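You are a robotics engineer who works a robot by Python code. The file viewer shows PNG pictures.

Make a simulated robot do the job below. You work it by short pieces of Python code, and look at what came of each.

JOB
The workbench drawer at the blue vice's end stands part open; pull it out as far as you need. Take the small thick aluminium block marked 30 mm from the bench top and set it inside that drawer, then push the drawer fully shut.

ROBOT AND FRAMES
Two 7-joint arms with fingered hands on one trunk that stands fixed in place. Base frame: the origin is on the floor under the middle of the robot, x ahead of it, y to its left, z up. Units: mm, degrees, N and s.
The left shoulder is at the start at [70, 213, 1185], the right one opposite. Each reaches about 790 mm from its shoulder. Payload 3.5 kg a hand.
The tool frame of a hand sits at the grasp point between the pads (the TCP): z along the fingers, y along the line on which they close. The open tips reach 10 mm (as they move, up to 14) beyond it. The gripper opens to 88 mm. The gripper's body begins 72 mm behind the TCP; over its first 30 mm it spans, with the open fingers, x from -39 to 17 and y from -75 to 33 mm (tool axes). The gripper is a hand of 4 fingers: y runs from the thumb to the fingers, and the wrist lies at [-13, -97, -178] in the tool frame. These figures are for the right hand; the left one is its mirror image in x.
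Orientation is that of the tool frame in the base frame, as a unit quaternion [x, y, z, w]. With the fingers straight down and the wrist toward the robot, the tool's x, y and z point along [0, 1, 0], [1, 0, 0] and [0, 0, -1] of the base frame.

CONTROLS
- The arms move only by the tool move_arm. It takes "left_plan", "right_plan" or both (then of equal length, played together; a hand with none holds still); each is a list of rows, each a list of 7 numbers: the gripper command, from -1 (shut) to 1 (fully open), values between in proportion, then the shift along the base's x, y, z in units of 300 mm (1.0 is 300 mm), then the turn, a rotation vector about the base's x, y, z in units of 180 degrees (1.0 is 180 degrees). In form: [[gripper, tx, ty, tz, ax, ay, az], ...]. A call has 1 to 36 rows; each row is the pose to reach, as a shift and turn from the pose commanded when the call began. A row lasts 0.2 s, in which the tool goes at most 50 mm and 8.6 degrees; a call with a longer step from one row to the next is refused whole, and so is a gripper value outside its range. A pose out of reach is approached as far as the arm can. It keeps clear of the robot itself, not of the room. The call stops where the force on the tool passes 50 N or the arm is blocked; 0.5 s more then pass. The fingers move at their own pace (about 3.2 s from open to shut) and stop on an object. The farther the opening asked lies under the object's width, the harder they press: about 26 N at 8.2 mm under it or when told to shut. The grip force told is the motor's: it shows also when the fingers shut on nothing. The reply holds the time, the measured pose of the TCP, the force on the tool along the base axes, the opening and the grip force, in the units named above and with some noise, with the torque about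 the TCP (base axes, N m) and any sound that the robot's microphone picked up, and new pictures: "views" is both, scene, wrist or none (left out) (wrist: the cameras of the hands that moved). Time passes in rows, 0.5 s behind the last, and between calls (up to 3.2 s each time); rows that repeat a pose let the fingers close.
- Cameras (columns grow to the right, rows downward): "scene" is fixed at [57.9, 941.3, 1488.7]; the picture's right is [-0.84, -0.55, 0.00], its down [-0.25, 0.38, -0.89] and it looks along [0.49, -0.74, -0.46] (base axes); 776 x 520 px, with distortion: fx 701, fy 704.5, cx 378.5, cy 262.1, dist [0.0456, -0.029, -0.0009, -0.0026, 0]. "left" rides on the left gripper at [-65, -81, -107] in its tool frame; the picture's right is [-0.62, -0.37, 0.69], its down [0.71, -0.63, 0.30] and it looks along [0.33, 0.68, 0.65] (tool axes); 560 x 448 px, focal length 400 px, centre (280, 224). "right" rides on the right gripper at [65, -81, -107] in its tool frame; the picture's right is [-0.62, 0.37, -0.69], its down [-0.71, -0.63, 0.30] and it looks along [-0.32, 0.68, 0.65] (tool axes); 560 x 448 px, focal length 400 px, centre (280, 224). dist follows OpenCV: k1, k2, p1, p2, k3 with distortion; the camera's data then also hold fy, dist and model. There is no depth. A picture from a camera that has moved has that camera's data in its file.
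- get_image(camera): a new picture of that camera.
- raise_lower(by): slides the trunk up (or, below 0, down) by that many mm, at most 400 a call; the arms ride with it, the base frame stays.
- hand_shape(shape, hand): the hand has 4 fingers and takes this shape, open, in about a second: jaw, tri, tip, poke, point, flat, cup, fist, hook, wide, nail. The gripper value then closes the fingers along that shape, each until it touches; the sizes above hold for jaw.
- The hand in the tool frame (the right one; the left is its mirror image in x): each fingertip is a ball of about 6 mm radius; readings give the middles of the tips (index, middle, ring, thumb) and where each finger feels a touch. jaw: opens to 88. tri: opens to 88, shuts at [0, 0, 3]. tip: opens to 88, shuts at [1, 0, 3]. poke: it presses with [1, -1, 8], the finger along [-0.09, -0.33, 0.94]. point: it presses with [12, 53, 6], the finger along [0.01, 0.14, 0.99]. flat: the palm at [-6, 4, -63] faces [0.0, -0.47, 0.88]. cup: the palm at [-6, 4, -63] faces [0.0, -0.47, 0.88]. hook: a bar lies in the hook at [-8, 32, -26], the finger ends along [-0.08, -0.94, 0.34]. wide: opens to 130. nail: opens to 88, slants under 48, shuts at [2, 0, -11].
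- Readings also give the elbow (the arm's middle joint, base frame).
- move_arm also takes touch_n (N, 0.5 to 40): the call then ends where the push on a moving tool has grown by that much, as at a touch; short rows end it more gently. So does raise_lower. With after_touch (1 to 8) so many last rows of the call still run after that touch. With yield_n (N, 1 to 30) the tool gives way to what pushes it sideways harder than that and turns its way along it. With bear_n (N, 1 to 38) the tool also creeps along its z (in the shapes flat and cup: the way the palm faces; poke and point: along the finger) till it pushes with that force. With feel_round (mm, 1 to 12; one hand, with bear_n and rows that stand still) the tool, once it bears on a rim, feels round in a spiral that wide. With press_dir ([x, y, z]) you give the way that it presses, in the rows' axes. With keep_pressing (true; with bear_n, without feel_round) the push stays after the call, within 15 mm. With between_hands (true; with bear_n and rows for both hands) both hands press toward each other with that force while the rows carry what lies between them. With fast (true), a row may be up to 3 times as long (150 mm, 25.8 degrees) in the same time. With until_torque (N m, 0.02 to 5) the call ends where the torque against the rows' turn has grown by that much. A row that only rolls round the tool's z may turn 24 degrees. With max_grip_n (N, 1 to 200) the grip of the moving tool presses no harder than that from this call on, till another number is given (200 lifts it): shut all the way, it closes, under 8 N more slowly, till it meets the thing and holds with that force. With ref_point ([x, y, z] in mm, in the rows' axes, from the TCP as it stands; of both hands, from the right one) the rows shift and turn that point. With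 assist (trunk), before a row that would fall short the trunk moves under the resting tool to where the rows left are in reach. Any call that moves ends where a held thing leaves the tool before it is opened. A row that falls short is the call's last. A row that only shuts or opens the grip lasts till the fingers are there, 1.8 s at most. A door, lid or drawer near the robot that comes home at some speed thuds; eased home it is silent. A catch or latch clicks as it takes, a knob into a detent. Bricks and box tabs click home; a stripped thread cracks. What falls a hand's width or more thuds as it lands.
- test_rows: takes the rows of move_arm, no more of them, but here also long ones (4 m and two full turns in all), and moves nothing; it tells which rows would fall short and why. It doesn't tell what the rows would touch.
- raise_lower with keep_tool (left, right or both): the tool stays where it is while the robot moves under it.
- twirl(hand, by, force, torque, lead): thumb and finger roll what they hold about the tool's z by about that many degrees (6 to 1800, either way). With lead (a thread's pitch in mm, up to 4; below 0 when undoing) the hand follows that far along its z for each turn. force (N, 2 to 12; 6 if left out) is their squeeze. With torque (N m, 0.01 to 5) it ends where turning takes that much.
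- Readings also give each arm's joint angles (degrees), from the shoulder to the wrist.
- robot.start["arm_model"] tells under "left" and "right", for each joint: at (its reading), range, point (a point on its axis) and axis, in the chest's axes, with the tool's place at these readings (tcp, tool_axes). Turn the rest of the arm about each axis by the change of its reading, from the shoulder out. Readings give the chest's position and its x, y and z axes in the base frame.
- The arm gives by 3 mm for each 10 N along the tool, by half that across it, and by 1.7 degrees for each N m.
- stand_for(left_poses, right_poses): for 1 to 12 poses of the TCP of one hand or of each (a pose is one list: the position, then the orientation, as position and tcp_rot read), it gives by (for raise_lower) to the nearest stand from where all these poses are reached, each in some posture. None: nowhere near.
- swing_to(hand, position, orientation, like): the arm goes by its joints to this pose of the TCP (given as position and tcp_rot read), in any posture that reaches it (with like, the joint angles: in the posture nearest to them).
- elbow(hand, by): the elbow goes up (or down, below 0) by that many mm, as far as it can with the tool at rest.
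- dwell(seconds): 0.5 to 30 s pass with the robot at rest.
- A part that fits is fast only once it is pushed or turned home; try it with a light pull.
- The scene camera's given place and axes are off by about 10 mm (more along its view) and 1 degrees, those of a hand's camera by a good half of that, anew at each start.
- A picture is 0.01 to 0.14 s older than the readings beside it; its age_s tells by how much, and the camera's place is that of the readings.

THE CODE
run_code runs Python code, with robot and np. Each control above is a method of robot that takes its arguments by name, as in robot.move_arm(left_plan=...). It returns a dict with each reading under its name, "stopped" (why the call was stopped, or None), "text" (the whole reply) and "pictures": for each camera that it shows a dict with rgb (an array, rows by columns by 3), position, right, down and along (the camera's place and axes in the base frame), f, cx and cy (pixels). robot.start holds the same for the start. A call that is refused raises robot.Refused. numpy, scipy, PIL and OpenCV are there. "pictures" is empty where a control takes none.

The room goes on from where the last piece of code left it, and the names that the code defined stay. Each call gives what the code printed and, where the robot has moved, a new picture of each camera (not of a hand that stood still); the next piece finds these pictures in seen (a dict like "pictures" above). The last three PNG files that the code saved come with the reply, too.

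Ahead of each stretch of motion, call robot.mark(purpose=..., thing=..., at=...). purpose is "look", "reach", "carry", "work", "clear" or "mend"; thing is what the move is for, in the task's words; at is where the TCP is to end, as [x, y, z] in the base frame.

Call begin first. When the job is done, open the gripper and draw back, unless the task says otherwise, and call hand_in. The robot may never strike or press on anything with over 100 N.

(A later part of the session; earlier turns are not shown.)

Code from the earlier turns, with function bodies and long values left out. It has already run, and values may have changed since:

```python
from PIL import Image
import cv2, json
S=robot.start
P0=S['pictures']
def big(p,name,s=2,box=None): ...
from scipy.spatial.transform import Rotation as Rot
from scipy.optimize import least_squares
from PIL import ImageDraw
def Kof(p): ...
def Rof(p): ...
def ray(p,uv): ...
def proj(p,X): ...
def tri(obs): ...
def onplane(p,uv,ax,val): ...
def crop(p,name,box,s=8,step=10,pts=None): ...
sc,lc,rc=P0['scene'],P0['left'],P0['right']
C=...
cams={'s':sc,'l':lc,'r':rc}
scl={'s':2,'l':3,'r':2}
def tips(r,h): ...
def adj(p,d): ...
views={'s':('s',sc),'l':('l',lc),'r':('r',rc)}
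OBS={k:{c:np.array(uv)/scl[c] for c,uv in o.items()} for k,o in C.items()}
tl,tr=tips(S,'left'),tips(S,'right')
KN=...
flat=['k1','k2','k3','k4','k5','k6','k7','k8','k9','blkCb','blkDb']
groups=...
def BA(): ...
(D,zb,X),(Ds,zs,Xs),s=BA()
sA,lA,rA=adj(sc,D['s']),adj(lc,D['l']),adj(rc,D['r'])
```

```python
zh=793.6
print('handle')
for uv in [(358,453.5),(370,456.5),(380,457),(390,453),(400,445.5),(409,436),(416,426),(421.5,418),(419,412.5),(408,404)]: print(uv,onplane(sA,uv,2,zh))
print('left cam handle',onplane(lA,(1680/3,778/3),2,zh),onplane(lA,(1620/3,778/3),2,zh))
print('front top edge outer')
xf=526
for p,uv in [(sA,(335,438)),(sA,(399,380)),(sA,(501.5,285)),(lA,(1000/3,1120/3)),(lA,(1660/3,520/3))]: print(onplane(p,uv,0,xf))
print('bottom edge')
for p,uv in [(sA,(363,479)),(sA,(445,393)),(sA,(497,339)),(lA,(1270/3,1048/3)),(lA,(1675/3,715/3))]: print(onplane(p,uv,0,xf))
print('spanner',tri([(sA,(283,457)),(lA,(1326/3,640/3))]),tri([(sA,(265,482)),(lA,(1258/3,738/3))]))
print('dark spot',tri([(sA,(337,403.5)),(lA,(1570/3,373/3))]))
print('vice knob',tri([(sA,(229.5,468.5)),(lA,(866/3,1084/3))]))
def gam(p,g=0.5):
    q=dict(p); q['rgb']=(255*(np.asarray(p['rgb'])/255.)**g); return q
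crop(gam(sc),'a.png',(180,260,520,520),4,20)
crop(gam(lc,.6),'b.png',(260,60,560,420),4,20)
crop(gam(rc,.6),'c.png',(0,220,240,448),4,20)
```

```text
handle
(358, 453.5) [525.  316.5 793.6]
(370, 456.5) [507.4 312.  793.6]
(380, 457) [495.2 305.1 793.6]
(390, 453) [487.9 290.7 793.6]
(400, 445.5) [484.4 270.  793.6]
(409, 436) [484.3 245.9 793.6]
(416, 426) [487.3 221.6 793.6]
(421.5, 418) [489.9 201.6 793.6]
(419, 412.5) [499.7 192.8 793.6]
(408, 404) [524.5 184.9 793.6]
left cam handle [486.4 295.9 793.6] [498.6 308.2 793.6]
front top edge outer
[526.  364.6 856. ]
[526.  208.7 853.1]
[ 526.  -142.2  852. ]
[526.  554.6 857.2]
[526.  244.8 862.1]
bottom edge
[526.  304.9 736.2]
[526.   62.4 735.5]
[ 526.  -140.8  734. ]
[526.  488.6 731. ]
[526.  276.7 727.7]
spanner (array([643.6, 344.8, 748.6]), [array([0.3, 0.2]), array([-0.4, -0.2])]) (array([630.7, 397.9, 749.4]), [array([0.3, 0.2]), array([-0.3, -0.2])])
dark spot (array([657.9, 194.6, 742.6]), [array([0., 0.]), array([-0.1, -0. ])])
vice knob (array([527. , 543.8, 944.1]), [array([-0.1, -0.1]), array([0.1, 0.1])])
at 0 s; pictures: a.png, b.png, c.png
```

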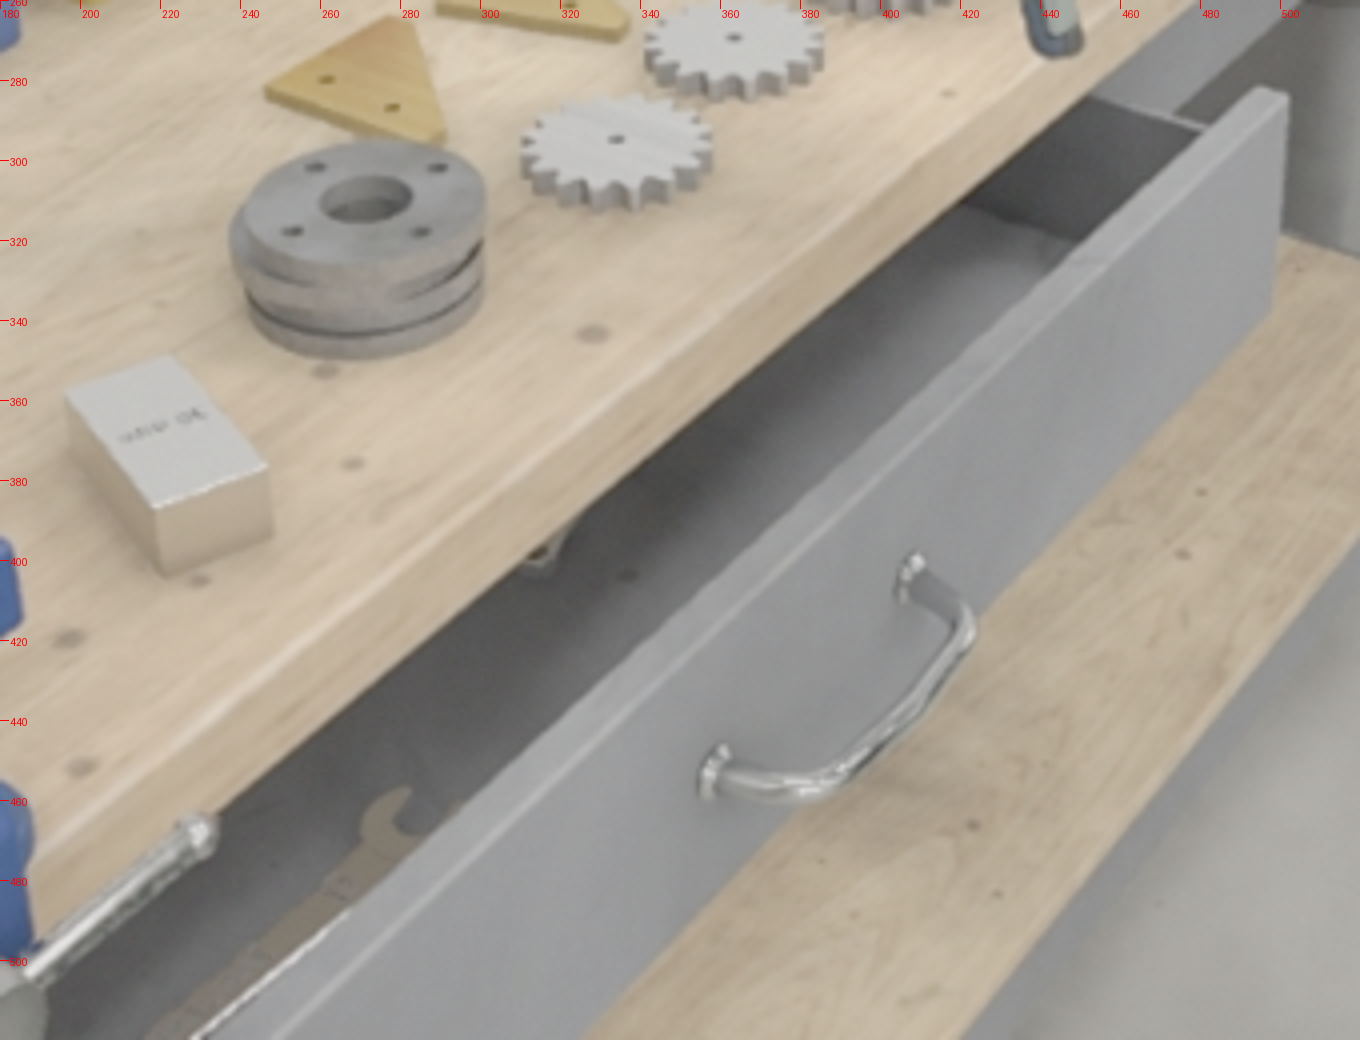

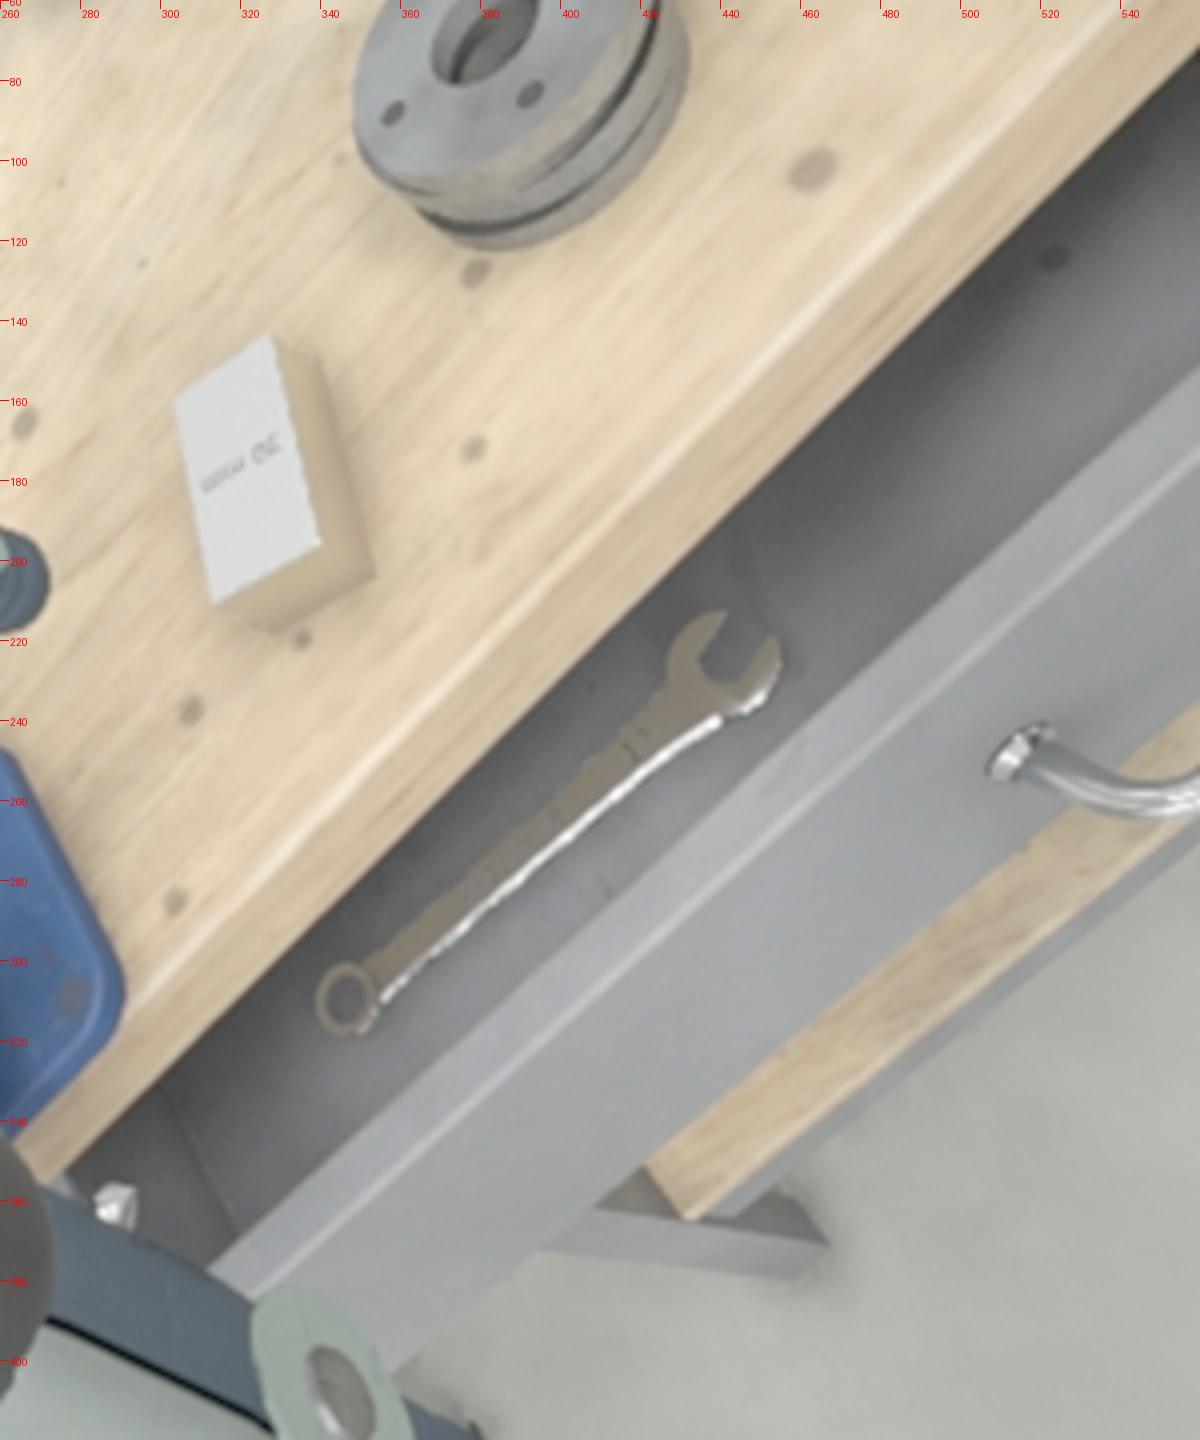

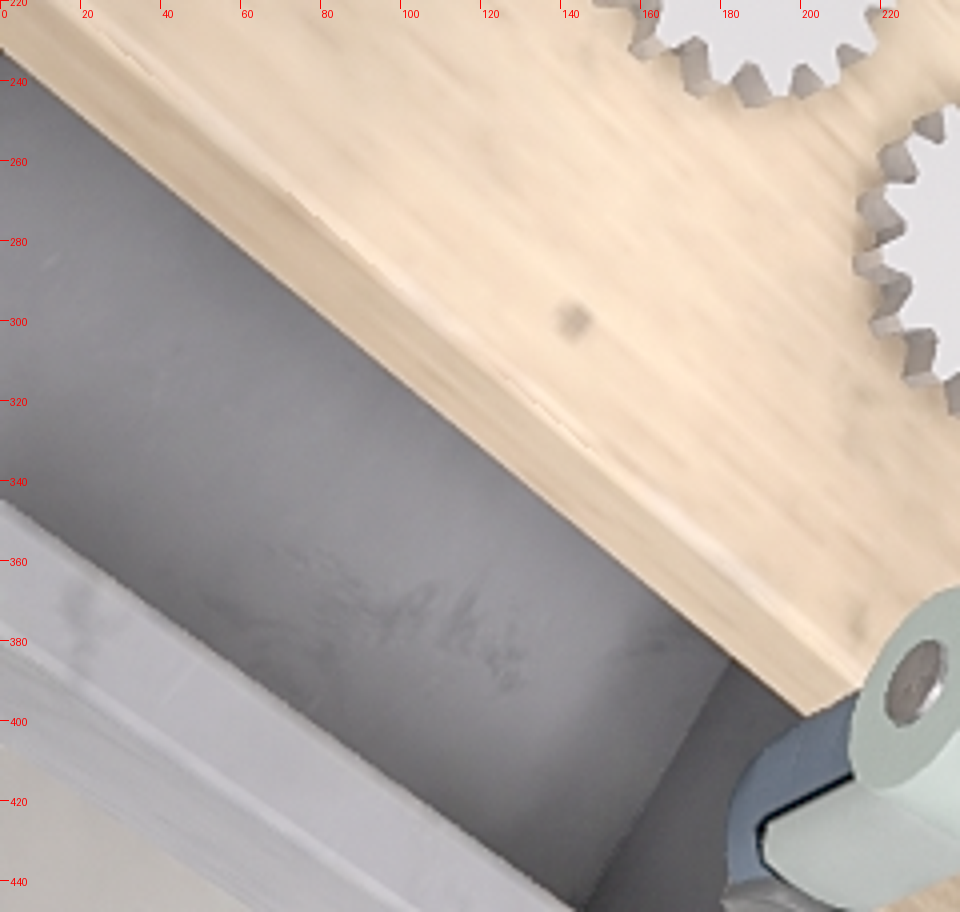

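```python
from scipy.spatial.transform import Slerp, RotationSpline
from scipy.interpolate import PchipInterpolator, CubicSpline
Rdown=Rot.from_matrix(np.array([[0,1,0],[1,0,0],[0,0,-1.]]).T)
def Rz(a): return Rot.from_euler('z',a,degrees=True)
def Ry(a): return Rot.from_euler('y',a,degrees=True)
def Rh(t): return Ry(-t)*Rdown
def Rb(a,t): return Rz(a)*Ry(-t)*Rz(90)*Rdown   # a: heading of block's long axis
cmd=dict(p=np.array(S['left_position']),R=Rot.from_quat(S['left_tcp_rot']),g=1.0)
def row(p,R,g): return [float(g)]+list(map(float,(np.array(p)-cmd['p'])/300))+list(map(float,(R*cmd['R'].inv()).as_rotvec()/np.pi))
def gw(w): return w/44.-1
for t in (20,30,40):
    R=Rh(t); H=np.array([486,243,791.])
    r=robot.test_rows(left_plan=[row(H-70*R.apply([0,0,1]),R,0),row(H,R,0),row(H-[180,0,0],R,0),row(H-[180,0,0]-40*R.apply([0,0,1]),R,0),row([320,260,950],R,0),row([660,410,990],Rb(-21.5,22),0),row([688.6,401,914],Rb(-21.5,22),0),row([670,401,990],Rb(-21.5,22),0),row([500,270,960],Rb(0,22),0),row([500,270,760],Rb(0,22),0)])
    print(t,r['text'])
for t in (0,10,15,20,25):
    print(t,robot.stand_for(left_poses=[[688.6,401,914]+list(Rb(-21.5,t).as_quat())])['text'])
```

```text
20 left hand would fall short: row 4, 5, 6, 7, 8, 9, 10 (row 4: joint 4, 6 at its end (1 is at the shoulder); short by 4.0 mm and 0.0 degrees; another posture of the arm reaches the last pose; with assist the robot looks for a place from which the rows are in reach)
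left fingertips at the last pose, as now bent (base frame): [[504.0, 319.0, 761.0], [491.0, 320.0, 755.0], [477.0, 320.0, 752.0], [499.0, 220.0, 760.0]]
30 left hand would fall short: row 5, 6 (row 5: joint 4, 5 at its end (1 is at the shoulder); short by 105.0 mm and 0.0 degrees; another posture of the arm reaches the last pose; with assist the robot looks for a place from which the rows are in reach)
left fingertips at the last pose, as now bent (base frame): [[504.0, 319.0, 761.0], [491.0, 320.0, 755.0], [477.0, 320.0, 752.0], [499.0, 220.0, 760.0]]
40 left hand would fall short: row 5, 6 (row 5: joint 4, 5 at its end (1 is at the shoulder); short by 75.0 mm and 0.0 degrees; another posture of the arm reaches the last pose; with assist the robot looks for a place from which the rows are in reach)
left fingertips at the last pose, as now bent (base frame): [[504.0, 319.0, 761.0], [491.0, 320.0, 755.0], [477.0, 320.0, 752.0], [499.0, 220.0, 760.0]]
0 by: None
10 by: -100.0
15 by: -100.0
20 by: -100.0
25 by: -100.0
at 0 s; pictures: scene
```

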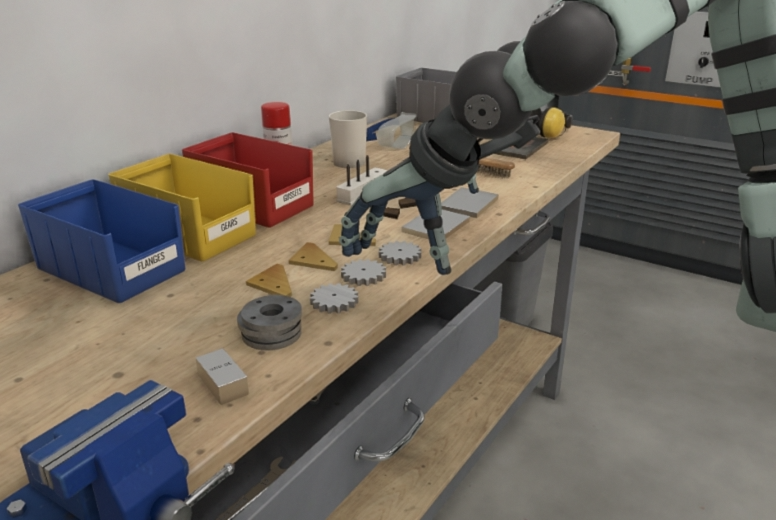

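```python
AM=S['arm_model']
def fk(q,h='left',ch=None):
    m=AM[h]; ch=np.array(S['chest position'] if ch is None else ch)
    R=np.eye(3); t=np.zeros(3); pts=[]
    for i in range(7):
        p=np.array(m['point'][i]); a=np.array(m['axis'][i]); a/=np.linalg.norm(a)
        pts.append(R@p+t+ch)
        Ri=Rot.from_rotvec(a*np.radians(q[i]-m['at'][i])).as_matrix()
        t=t+R@(p-Ri@p); R=R@Ri
    return R@np.array(m['tcp'])+t+ch, Rot.from_matrix(R@np.array(m['tool_axes']).T), np.array(pts)
rng=np.random.default_rng(0)
def iks(p,R,h='left',n=25,ch=None):
    lo,hi=np.array(AM[h]['range']).T; out=[]
    def f(q):
        a,b,_=fk(q,h,ch); return np.r_[a-p,200*(b*R.inv()).as_rotvec()]
    for i in range(n):
        s=least_squares(f,rng.uniform(lo,hi),bounds=(lo,hi),max_nfev=50)
        if s.cost<1: out.append(s.x)
    return out
H=np.array([486,243,791.])
for nm,p,R in [('handle',H,Rh(30)),('pulled',H-[170,0,0],Rh(30)),('block',np.array([688.6,401,914]),Rb(-21.5,22)),('place',np.array([500,270,760.]),Rb(0,22))]:
    o=iks(p,R,n=16); print(nm)
    for q in sorted(o,key=lambda q:fk(q)[2][3][2]): print('  ',q,fk(q)[2][3])
```

```text
handle
   [  -6.4  -22.4 -145.7  110.3   32.3   33.1  167.8] [ 63.4 115.1 905. ]
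   [ 169.4  143.6  -24.8  111.   -19.6   30.  -149.9] [ 51.5 378.1 939.9]
   [   5.    51.5  127.4  110.1  -35.1   34.  -136.9] [105.4 429.3 986.1]
   [   7.2   52.6  124.   110.   -36.5   34.5 -135.6] [111.4 432.6 990.9]
   [  60.6   53.4   50.3  107.5  -60.1   46.8 -113.5] [ 230.   436.1 1074.5]
   [  71.1   47.3   33.5  106.7  -66.1   51.4 -106.9] [ 262.8  418.5 1094.3]
   [ 78.2 -18.9 -15.  104.1  81.5  75.  100.3] [ 340.1  123.8 1101. ]
   [ 80.   36.3  14.9 105.5 -73.7  58.7 -97.1] [ 303.9  381.  1116.5]
   [ 80.9  34.5  12.5 105.3 -74.7  59.8 -95.6] [ 309.1  374.7 1119. ]
pulled
   [ -14.8   60.   109.3  127.8  -71.    19.3 -155.2] [  35.8  454.5 1017.3]
   [ -11.    60.6  104.4  127.7  -73.3   19.8 -154.9] [  45.1  455.8 1017.6]
   [   2.6   61.3   87.1  127.1  -81.3   21.6 -153.8] [  76.4  457.5 1018.3]
   [   4.7   61.2   84.4  127.   -82.5   21.9 -153.6] [  81.1  457.3 1018.3]
   [   4.8   61.2   84.2  127.   -82.6   21.9 -153.6] [  81.5  457.3 1018.3]
block
   [103.9  23.1  27.4  54.2  40.3   0.7  28.8] [ 344.5  316.  1227.3]
   [106.    2.4 -22.   60.6   5.1 -12.3  71. ] [ 360.1  235.7 1241.1]
   [106.9   5.5 -14.9  60.2  11.1 -11.7  64.6] [ 358.2  248.2 1244.4]
place
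   [ 23.   27.2 146.7  90.5  49.  100.1  -8.3] [198.4 333.2 946.7]
   [78.8 20.9 58.7 81.9 83.6 37.9 81.3] [ 346.3  294.5 1115.9]
   [79.4 20.4 57.4 82.1 82.9 37.1 81.8] [ 347.4  292.7 1118.3]
   [80.4 19.7 55.4 82.5 81.9 35.8 82.5] [ 349.1  289.8 1122.2]
   [82.2 18.4 51.8 83.1 79.9 33.4 83.9] [ 352.2  283.8 1129.2]
   [84.9 15.8 45.9 84.1 76.5 29.6 86.3] [ 356.7  273.1 1140.2]
   [92.9  3.8 25.1 87.9 62.1 16.3 96.5] [ 366.2  219.8 1174.9]
   [ 97.  -18.9  -4.3  92.5  35.1   2.  115.3] [ 351.2  118.8 1191.2]
   [ 96.8 -10.3   6.4  91.   45.6   6.2 108.1] [ 361.   156.3 1191.5]
at 0 s; pictures: none, as the robot has not moved
```

```python
def path(wps,vmax=42,wmax=7.8,ramp=3,start=None,n=None):
    """smooth path through waypoints (p,R,g) from the commanded pose"""
    st=start or (cmd['p'],cmd['R'],cmd['g']); W=[st]+list(wps)
    Pp=np.array([w[0] for w in W],float); Rs=Rot.concatenate([w[1] for w in W]); G=np.array([w[2] for w in W],float)
    d=[max(np.linalg.norm(Pp[i+1]-Pp[i])/vmax,np.degrees((Rs[i+1]*Rs[i].inv()).magnitude())/wmax,1e-3) for i in range(len(W)-1)]
    u=np.r_[0,np.cumsum(d)]; fp=PchipInterpolator(u,Pp); fr=PchipInterpolator(u,(Rs*Rs[0].inv()).as_rotvec())
    uu=np.linspace(0,u[-1],600); pp=fp(uu); rr=Rot.from_rotvec(fr(uu))
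    ds=np.maximum(np.linalg.norm(np.diff(pp,axis=0),axis=1)/vmax,np.degrees((rr[1:]*rr[:-1].inv()).magnitude())/wmax)+1e-9
    ss=np.r_[0,np.cumsum(ds)]
    N=n or 1
    while True:
        v=np.array([min(1,(i+1)/(ramp+1),(N-i)/(ramp+1)) for i in range(N)])
        if v.sum()>=ss[-1]: break
        N+=1
    uk=np.interp(np.cumsum(v)/v.sum()*ss[-1],ss,uu)
    return [(fp(k),Rot.from_rotvec(fr(k))*Rs[0],float(np.interp(k,u,G))) for k in uk]
def test(ps): return robot.test_rows(left_plan=[row(*w) for w in ps])['text']
for t in (25,30,35):
  for yy in (280,330):
    R=Rh(t); H=np.array([486,243,791.]); z=R.apply([0,0,1]); Hp=H-[170,0,0]
    RB=Rb(-21.5,22); mid=Slerp([0,1],Rot.concatenate([R,RB]))
    ps=[(H-70*z,R,0),(H,R,0),(Hp,R,0),(Hp-30*z,R,0),([315,yy,885],R,0),([480,yy+50,960],mid(.4),0),([660,410,990],RB,0),([688.6,401,914],RB,0),([670,401,990],RB,0),([510,270,960],Rb(0,22),0),([510,270,760],Rb(0,22),0),([510,270,900],Rb(0,22),0),([420,yy,910],Slerp([0,1],Rot.concatenate([R,Rb(0,22)]))(.4),0),([315,yy,885],R,0),(Hp-30*z,R,0),(Hp,R,0),(H+[100,0,0],R,0)]
    print(t,yy,test(ps).split('\n')[0])
```

```text
25 280 left hand would fall short: row 5, 6, 14, 15, 16, 17 (row 5: joint 4 at its end (1 is at the shoulder); short by 47.0 mm and 0.0 degrees; another posture of the arm reaches the last pose; with assist the robot looks for a place from which the rows are in reach)
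25 330 left hand would fall short: row 5, 14, 15, 16, 17 (row 5: joint 4 at its end (1 is at the shoulder); short by 45.0 mm and 0.0 degrees; another posture of the arm reaches the last pose; with assist the robot looks for a place from which the rows are in reach)
30 280 left hand would fall short: row 5, 6, 14, 15, 16, 17 (row 5: joint 4 at its end (1 is at the shoulder); short by 31.0 mm and 0.0 degrees; another posture of the arm reaches the last pose; with assist the robot looks for a place from which the rows are in reach)
30 330 left hand would fall short: row 14, 15, 16, 17 (row 14: joint 2, 5 at its end (1 is at the shoulder); short by 107.0 mm and 36.0 degrees; another posture of the arm reaches the last pose; with assist the robot looks for a place from which the rows are in reach)
35 280 left hand would fall short: row 5, 6, 13, 14, 15, 16, 17 (row 5: joint 4 at its end (1 is at the shoulder); short by 12.0 mm and 0.0 degrees; another posture of the arm reaches the last pose; with assist the robot looks for a place from which the rows are in reach)
35 330 left hand would fall short: row 13, 14, 15, 16, 17 (row 13: joint 2, 5 at its end (1 is at the shoulder); short by 5.0 mm and 2.0 degrees; another posture of the arm reaches the last pose; with assist the robot looks for a place from which the rows are in reach)
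at 0 s; pictures: scene
```

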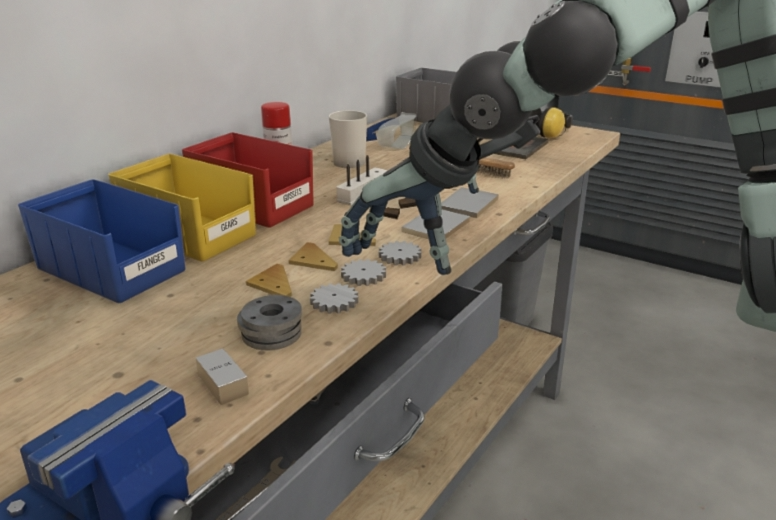

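```python
def sl(a,b,f): return Slerp([0,1],Rot.concatenate([a,b]))(f)
for t in (35,40,45):
  for pull in (150,170):
    yy=310
    R=Rh(t); H=np.array([486,243,791.]); z=R.apply([0,0,1]); Hp=H-[pull,0,0]; xf_=525-pull
    RB=Rb(-21.5,22); RP=Rb(0,22)
    base=[(H-70*z,R,0),(H,R,0),(Hp,R,0),(Hp-28*z,R,0),([xf_-40,yy,880],R,0),([480,yy+50,955],sl(R,RB,.4),0),([660,410,990],RB,0),([688.6,401,914],RB,0),([670,401,990],RB,0),([520,270,960],RP,0),([520,270,760],RP,0),([520,270,890],RP,0)]
    a=[([440,yy,895],sl(RP,R,.7),0),([xf_-40,yy,880],R,0),(Hp-28*z,R,0),(Hp,R,0),(H+[100,0,0],R,0)]
    RC=Rb(0,65)
    b=[([xf_-10,370,895],sl(RP,RC,.8),0),([xf_-35,380,860],RC,0),([xf_-25,380,800],RC,0),([620,380,800],RC,0)]
    print(t,pull,'handle',test(base+a).split('\n')[0][:150]); print(t,pull,'push',test(base+b).split('\n')[0][:150])
```

```text
35 150 handle left hand would fall short: row 13, 14, 15, 16, 17 (row 13: joint 2, 5 at its end (1 is at the shoulder); short by 8.0 mm and 5.0 degrees; another pos
35 150 push left hand would fall short: row 13, 14, 15, 16 (row 13: joint 5, 7 at its end (1 is at the shoulder); short by 42.0 mm and 9.0 degrees; another postur
35 170 handle left hand would fall short: row 13, 14, 15, 16, 17 (row 13: joint 2, 5 at its end (1 is at the shoulder); short by 8.0 mm and 5.0 degrees; another pos
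35 170 push left hand would fall short: row 13, 14, 15, 16 (row 13: joint 5, 7 at its end (1 is at the shoulder); short by 56.0 mm and 11.0 degrees; another postu
40 150 handle left hand would fall short: row 13, 14, 15, 16, 17 (row 13: joint 2, 5 at its end (1 is at the shoulder); short by 13.0 mm and 8.0 degrees; another po
40 150 push left hand would fall short: row 13, 14, 15, 16 (row 13: joint 5, 7 at its end (1 is at the shoulder); short by 42.0 mm and 9.0 degrees; another postur
40 170 handle left hand would fall short: row 13, 14, 15, 16, 17 (row 13: joint 2, 5 at its end (1 is at the shoulder); short by 13.0 mm and 8.0 degrees; another po
40 170 push left hand would fall short: row 13, 14, 15, 16 (row 13: joint 5, 7 at its end (1 is at the shoulder); short by 56.0 mm and 11.0 degrees; another postu
45 150 handle left hand would fall short: row 1, 13, 14, 15, 16, 17 (row 1: joint 4 at its end (1 is at the shoulder); short by 198.0 mm and 26.0 degrees; another p
45 150 push left hand would fall short: row 1, 13, 14, 15, 16 (row 1: joint 4 at its end (1 is at the shoulder); short by 198.0 mm and 26.0 degrees; another postu
45 170 handle left hand would fall short: row 1, 13, 14, 15, 16, 17 (row 1: joint 4 at its end (1 is at the shoulder); short by 198.0 mm and 26.0 degrees; another p
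45 170 push left hand would fall short: row 1, 13, 14, 15, 16 (row 1: joint 4 at its end (1 is at the shoulder); short by 198.0 mm and 26.0 degrees; another postu
at 0 s; pictures: scene
```

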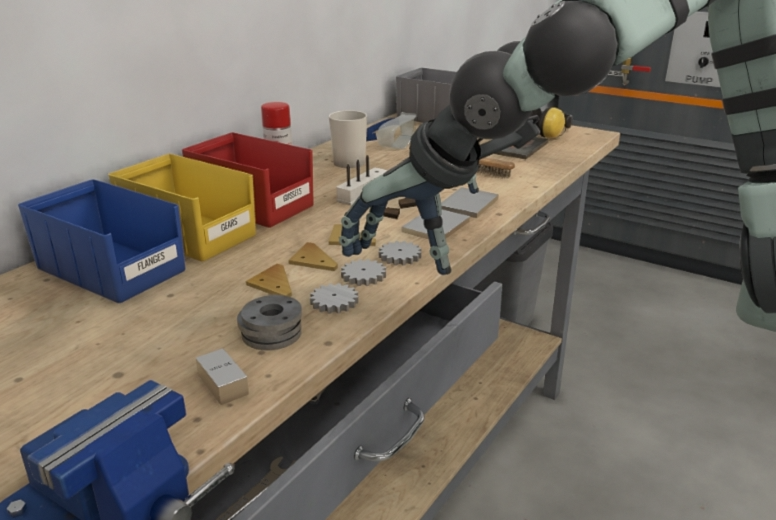

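```python
for t in (35,40):
  for a in (-60,-75,-90,-105):
    pull=170; yy=310
    R=Rh(t); H=np.array([486,243,791.]); z=R.apply([0,0,1]); Hp=H-[pull,0,0]; xf_=525-pull
    RB=Rb(-21.5,22); RP=Rb(a,22)
    base=[(H-70*z,R,0),(H,R,0),(Hp,R,0),(Hp-28*z,R,0),([xf_-40,yy,880],R,0),([480,yy+50,955],sl(R,RB,.4),0),([660,410,990],RB,0),([688.6,401,914],RB,0),([680,401,975],RB,0),([600,350,975],sl(RB,RP,.6),0),([510,270,930],RP,0),([510,270,760],RP,0),([510,270,880],RP,0)]
    aa=[([420,yy,890],sl(RP,R,.7),0),([xf_-40,yy,880],R,0),(Hp-28*z,R,0),(Hp,R,0),(H+[100,0,0],R,0)]
    print(t,a,'handle',test(base+aa).split('\n')[0][:170])
```

```text
35 -60 handle every row is in reach
35 -75 handle every row is in reach
35 -90 handle every row is in reach
35 -105 handle every row is in reach
40 -60 handle every row is in reach
40 -75 handle every row is in reach
40 -90 handle every row is in reach
40 -105 handle every row is in reach
at 0 s; pictures: scene
```

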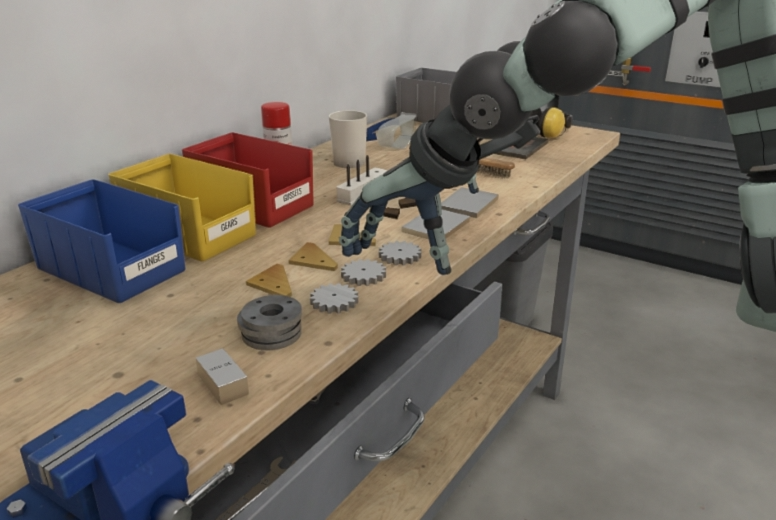

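```python
LOG=[]
def go(ps,**kw):
    r=robot.move_arm(left_plan=[row(*w) for w in ps],**kw)
    if r['stopped']: cmd.update(p=np.array(r['left_position']),R=Rot.from_quat(r['left_tcp_rot']),g=ps[-1][2])
    else: cmd.update(p=np.array(ps[-1][0],float),R=ps[-1][1],g=ps[-1][2])
    LOG.append(r); print('\n'.join(l for l in r['text'].split('\n') if not l.startswith('right'))); return r
RH=Rh(35); zH=RH.apply([0,0,1]); H=np.array([486,243,791.])
ps=path([([450,290,980],sl(cmd['R'],RH,.45),0.4),(H-50*zH,RH,gw(40))])
t=test(ps); print(len(ps),t)
if t.startswith('every'):
    robot.mark(purpose='reach',thing='drawer handle',at=list(map(float,H)))
    r=go(ps)
```

```text
12 every row is in reach
left fingertips at the last pose, as now bent (base frame): [[497.0, 238.0, 860.0], [499.0, 252.0, 859.0], [497.0, 266.0, 862.0], [416.0, 243.0, 803.0]]
clock: 3.8
left_position: [456.9, 243.4, 832.5]
left_tcp_rot: [0.675, 0.674, 0.212, 0.212]
left_wrist_force: [0.5, 0.4, 0.0]
left_wrist_torque: [-0.01, 0.0, 0.0]
left_grip_width: 40.9
left_finger_force: 0.0
left_shape: jaw
left_fingertips: [[-4.8, 26.0, 2.7], [8.9, 25.8, 2.5], [22.6, 27.9, 0.4], [0.1, -27.4, 2.2]]
left_joint angles: [62.5, 52.8, 40.9, 117.8, -84.6, 45.1, -132.7]
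left_elbow: [229.0, 436.0, 1075.9]
left joints allow a turn about the tool's z of: [180.0, 0.0]
trunk travel left (down, up): [-748.0, 92.0]
chest position: [3.2, 1.3, 1184.3]
chest axes: [[1.0, 0.0, -0.0028], [0.0, 1.0, -0.0015], [0.0028, 0.0015, 1.0]]
at 4 s; pictures: scene, left
```

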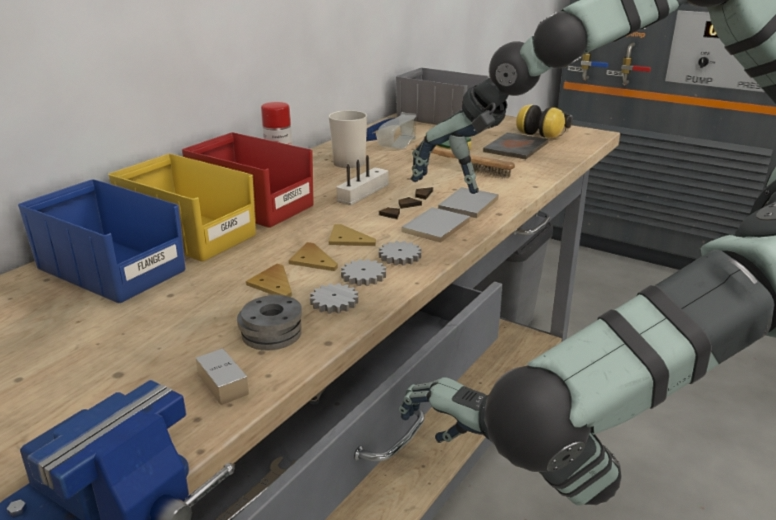

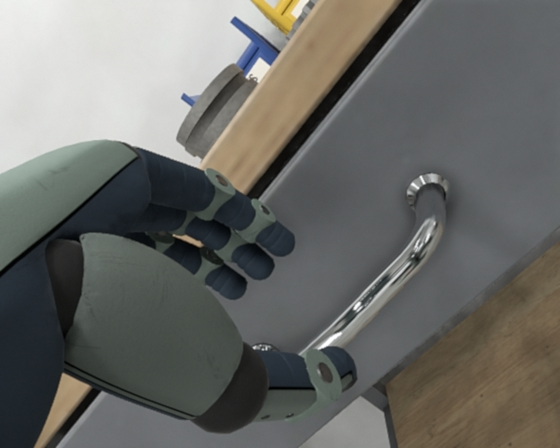

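```python
s1,l1=seen['scene'],seen['left']; r1=r
l1A=adj(l1,D['l'])
hp=np.array([onplane(sA,uv,2,zh) for uv in [(358,453.5),(370,456.5),(380,457),(390,453),(400,445.5),(409,436),(416,426),(421.5,418),(419,412.5),(408,404)]])
crop(l1,'a.png',(200,150,480,420),4,20,pts=np.vstack([proj(l1A,hp),proj(l1A,tips(r1,'left'))]))
crop(s1,'b.png',(340,360,480,480),8,10,pts=proj(sA,tips(r1,'left')))
crop(s1,'c.png',(370,100,530,250),7,10,pts=proj(sA,tips(r1,'right')))
print(tri([(sA,(407.5,404)),(l1A,(427,192))]))
```

```text
(array([523.3, 188.3, 798.3]), [array([ 0., -1.]), array([0.8, 3. ])])
at 4 s; pictures: a.png, b.png, c.png
```

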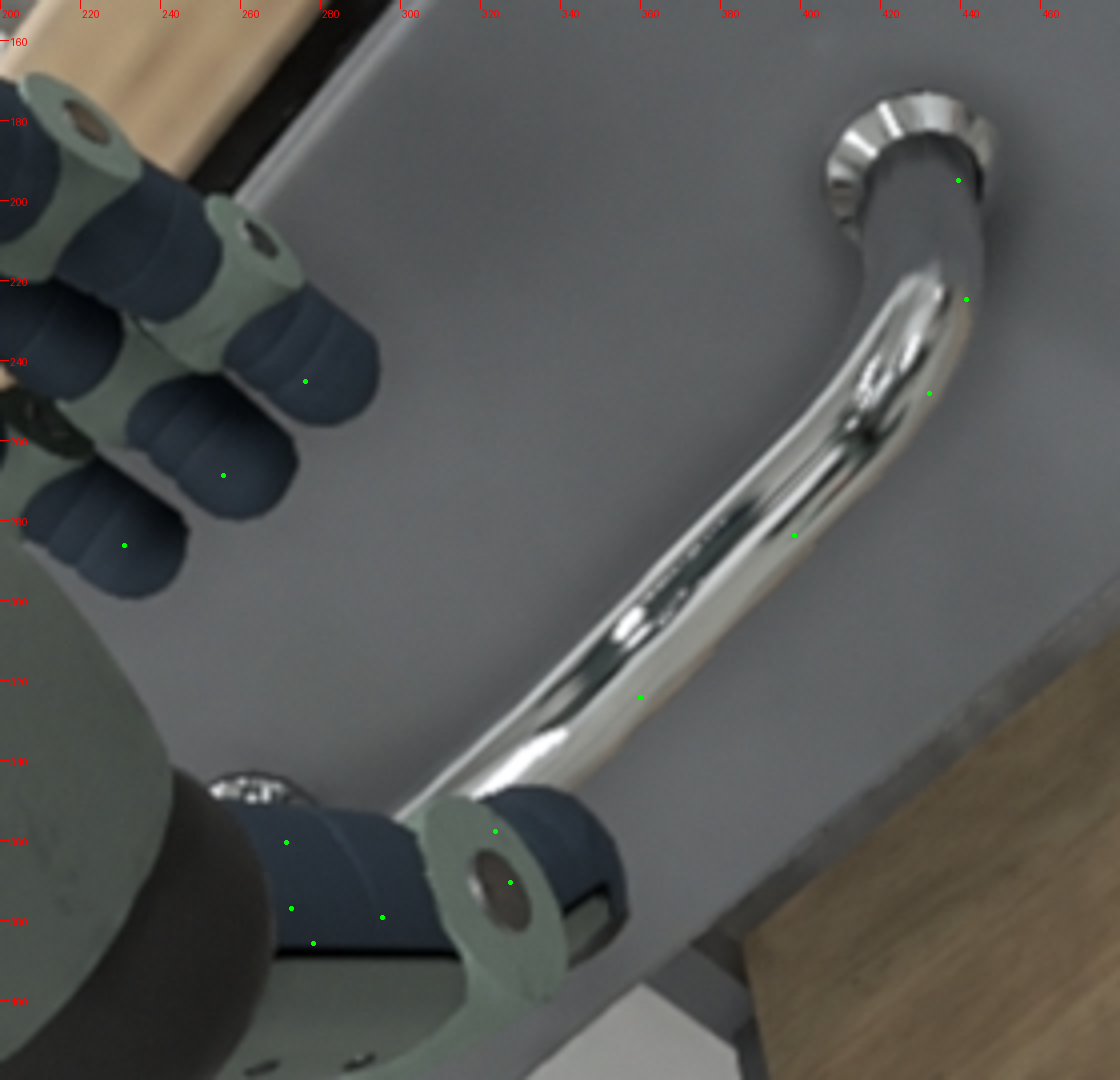

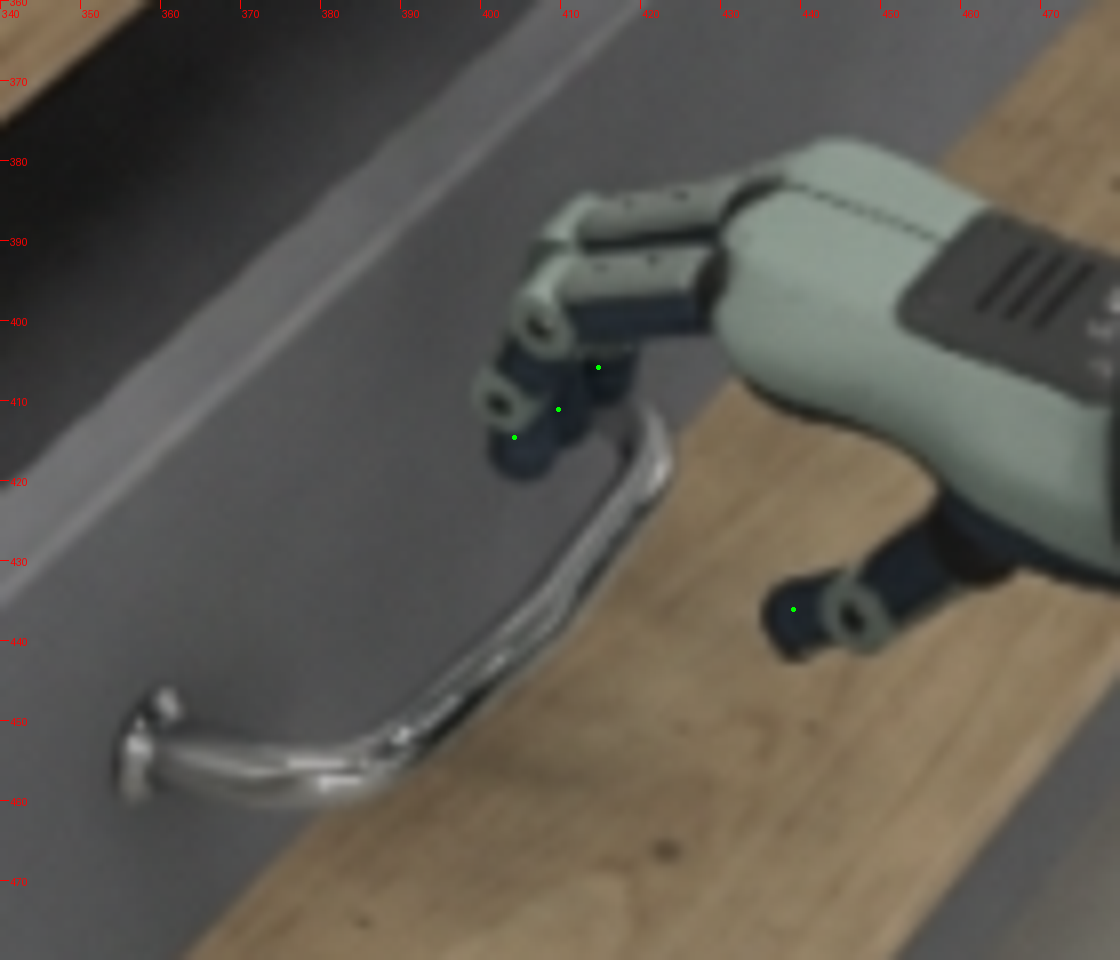

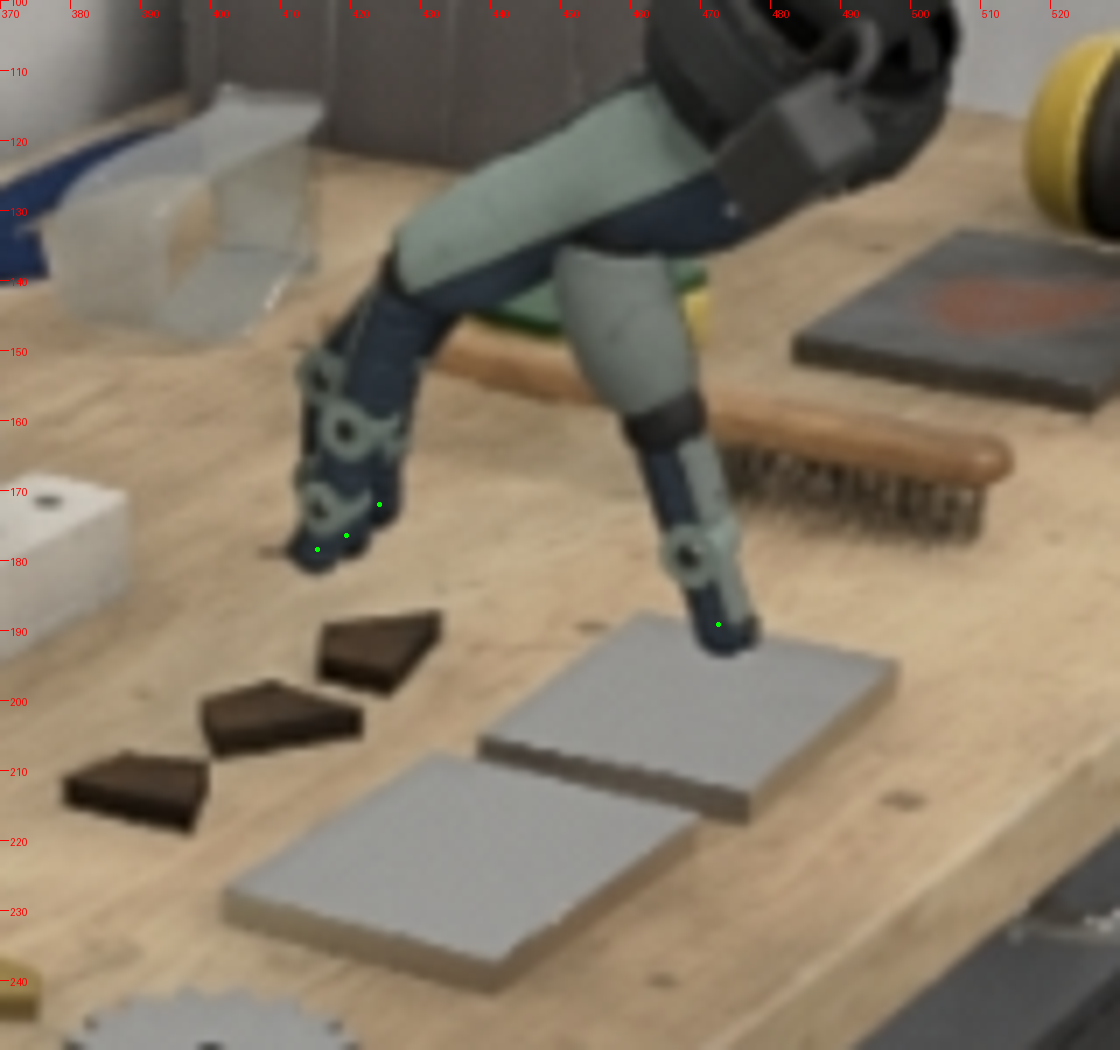

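```python
views['l1']=('l',l1)
OBS['h2']=dict(s=np.array([407.5,404.5]),l1=np.array([427.5,191.5]))
OBS['h1']['l1']=np.array([264.,357.5])
groups.append((['h1','h2'],None))
t1=tips(r1,'left')
KN+=[('s',t1[0],(415.5,406.7)),('s',t1[2],(405.2,416)),('s',t1[3],(439.5,437.2)),('s',tr[0],(415,178.5)),('s',tr[2],(424,172)),
     ('l1',t1[0],(280.5,242)),('l1',t1[1],(259.5,265.5)),('l1',t1[2],(233,285.5))]
(D,zb,X),(Ds,zs,Xs),s=BA(); print(D,zb,zs,s.cost)
for n in ['h1','h2','blkA','blkB','blkC','blkD']: print(n,X[n],Xs[n])
sA,lA,l1A=adj(sc,D['s']),adj(lc,D['l']),adj(l1,D['l'])
zh=X['h2'][2]
for uv in [(340,335),(365,310),(390,283),(417,252)]: print(onplane(l1A,uv,2,zh))
for uv in [(400,445.5),(409,436),(416,426)]: print(onplane(sA,uv,2,zh))
print('top',onplane(l1A,(285,177),0,X['h2'][0]),'bottom',onplane(l1A,(420,345),0,X['h2'][0]))
```

```text
{'s': array([ 2.2, -2.2, 23.9, -0.5,  1.1, -0.2]), 'l': array([-0.9,  3.1,  5. , -0.2,  0.1, -0.1]), 'r': array([ 0.6,  1.9, -2.8,  0.3,  0.2, -0.2])} 901.3341914138861 1.194046388969403 18.958169136430218
h1 [523.6 317.7 799.1] [1.3 1.  0.7]
h2 [523.8 188.3 799.3] [1.4 0.8 0.8]
blkA [730.8 403.4 931.4] [2.  1.5 1.3]
blkB [715.  368.  931.2] [1.9 1.4 1.3]
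blkC [642.3 396.8 931.1] [1.6 1.3 1.3]
blkD [656.6 433.  931.4] [1.7 1.3 1.2]
[478.6 254.1 799.3]
[479.5 238.5 799.3]
[481.6 223.4 799.3]
[485.1 207.2 799.3]
[483.7 271.9 799.3]
[483.6 248.  799.3]
[486.5 224.  799.3]
top [523.8 226.3 856.3] bottom [523.8 252.4 740.4]
at 4 s; pictures: none, as the robot has not moved
```

```python
H=np.array([481,246,799.])+5*zH
print(test([(H,RH,0),(H-[175,0,0],RH,0),(H-[175,0,0]-28*zH,RH,0)]))
robot.mark(purpose='reach',thing='drawer handle',at=list(map(float,H)))
ps=path([(H,RH,gw(36))],vmax=16,ramp=2)+[(H,RH,-1)]
r=go(ps)
```

```text
every row is in reach
left fingertips at the last pose, as now bent (base frame): [[314.0, 241.0, 831.0], [314.0, 255.0, 831.0], [313.0, 269.0, 834.0], [270.0, 246.0, 802.0]]
clock: 7.6
left_position: [482.9, 246.1, 792.5]
left_tcp_rot: [0.676, 0.674, 0.213, 0.21]
left_wrist_force: [3.5, -0.9, -1.4]
left_wrist_torque: [0.05, 0.01, 0.01]
left_grip_width: 6.1
left_finger_force: 26.1
left_shape: jaw
left_fingertips: [[-7.6, 9.6, 3.2], [8.2, 9.7, 1.7], [23.1, 13.2, -0.8], [-1.5, -3.8, 1.0]]
left_touch: [[-7.5, 9.1, -0.9], [9.8, 8.2, -0.1], [24.4, 9.8, -1.8], [-0.4, -1.3, -1.7]]
left_joint angles: [55.7, 52.0, 50.9, 106.3, -71.9, 43.0, -122.1]
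left_elbow: [221.1, 431.2, 1057.7]
left joints allow a turn about the tool's z of: [190.0, -70.0]
trunk travel left (down, up): [-748.0, 92.0]
chest position: [5.0, 3.5, 1185.4]
chest axes: [[1.0, -0.0001, -0.0044], [0.0001, 1.0, -0.0021], [0.0044, 0.0021, 1.0]]
at 8 s; pictures: scene, left
```

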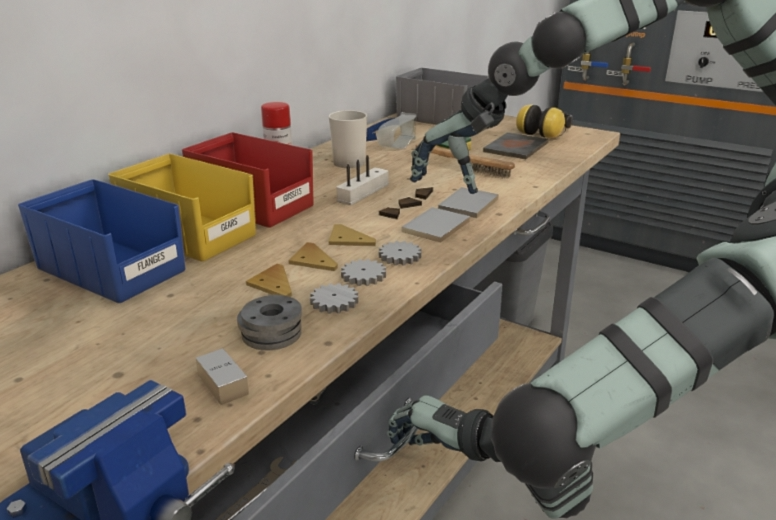

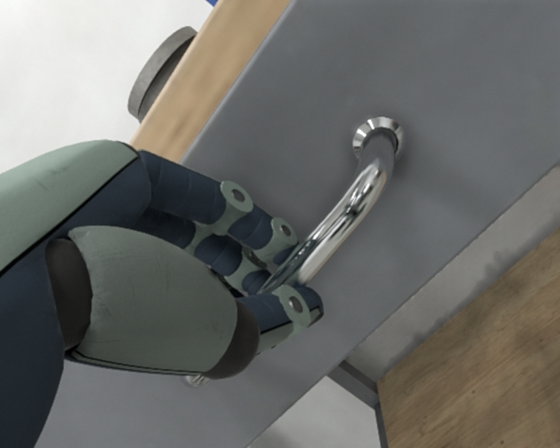

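```python
Hp=H-[175,0,0]
robot.mark(purpose='work',thing='drawer',at=list(map(float,Hp)))
ps=path([(Hp,RH,-1)],vmax=16,ramp=4); print(len(ps))
r=go(ps)
```

```text
15
clock: 11.1
left_position: [307.4, 245.0, 792.4]
left_tcp_rot: [0.677, 0.674, 0.211, 0.209]
left_wrist_force: [3.8, 0.1, -5.3]
left_wrist_torque: [-0.01, 0.01, -0.06]
left_grip_width: 5.6
left_finger_force: 26.3
left_shape: jaw
left_fingertips: [[-2.8, 9.0, 2.5], [8.6, 8.4, 2.4], [22.2, 12.9, -0.7], [0.4, -2.5, 0.8]]
left_touch: [[-2.7, 8.2, -2.0], [8.7, 5.8, -0.2], [21.9, 10.1, -2.2], [0.0, -0.9, -2.5]]
left_joint angles: [-5.0, 59.7, 92.2, 125.2, -82.5, 13.3, -155.3]
left_elbow: [54.5, 454.5, 1010.0]
left joints allow a turn about the tool's z of: [60.0, -70.0]
trunk travel left (down, up): [-748.0, 92.0]
chest position: [3.2, 3.0, 1183.4]
chest axes: [[1.0, 0.0, -0.0034], [0.0, 1.0, -0.0021], [0.0034, 0.0021, 1.0]]
at 11 s; pictures: scene, left
```

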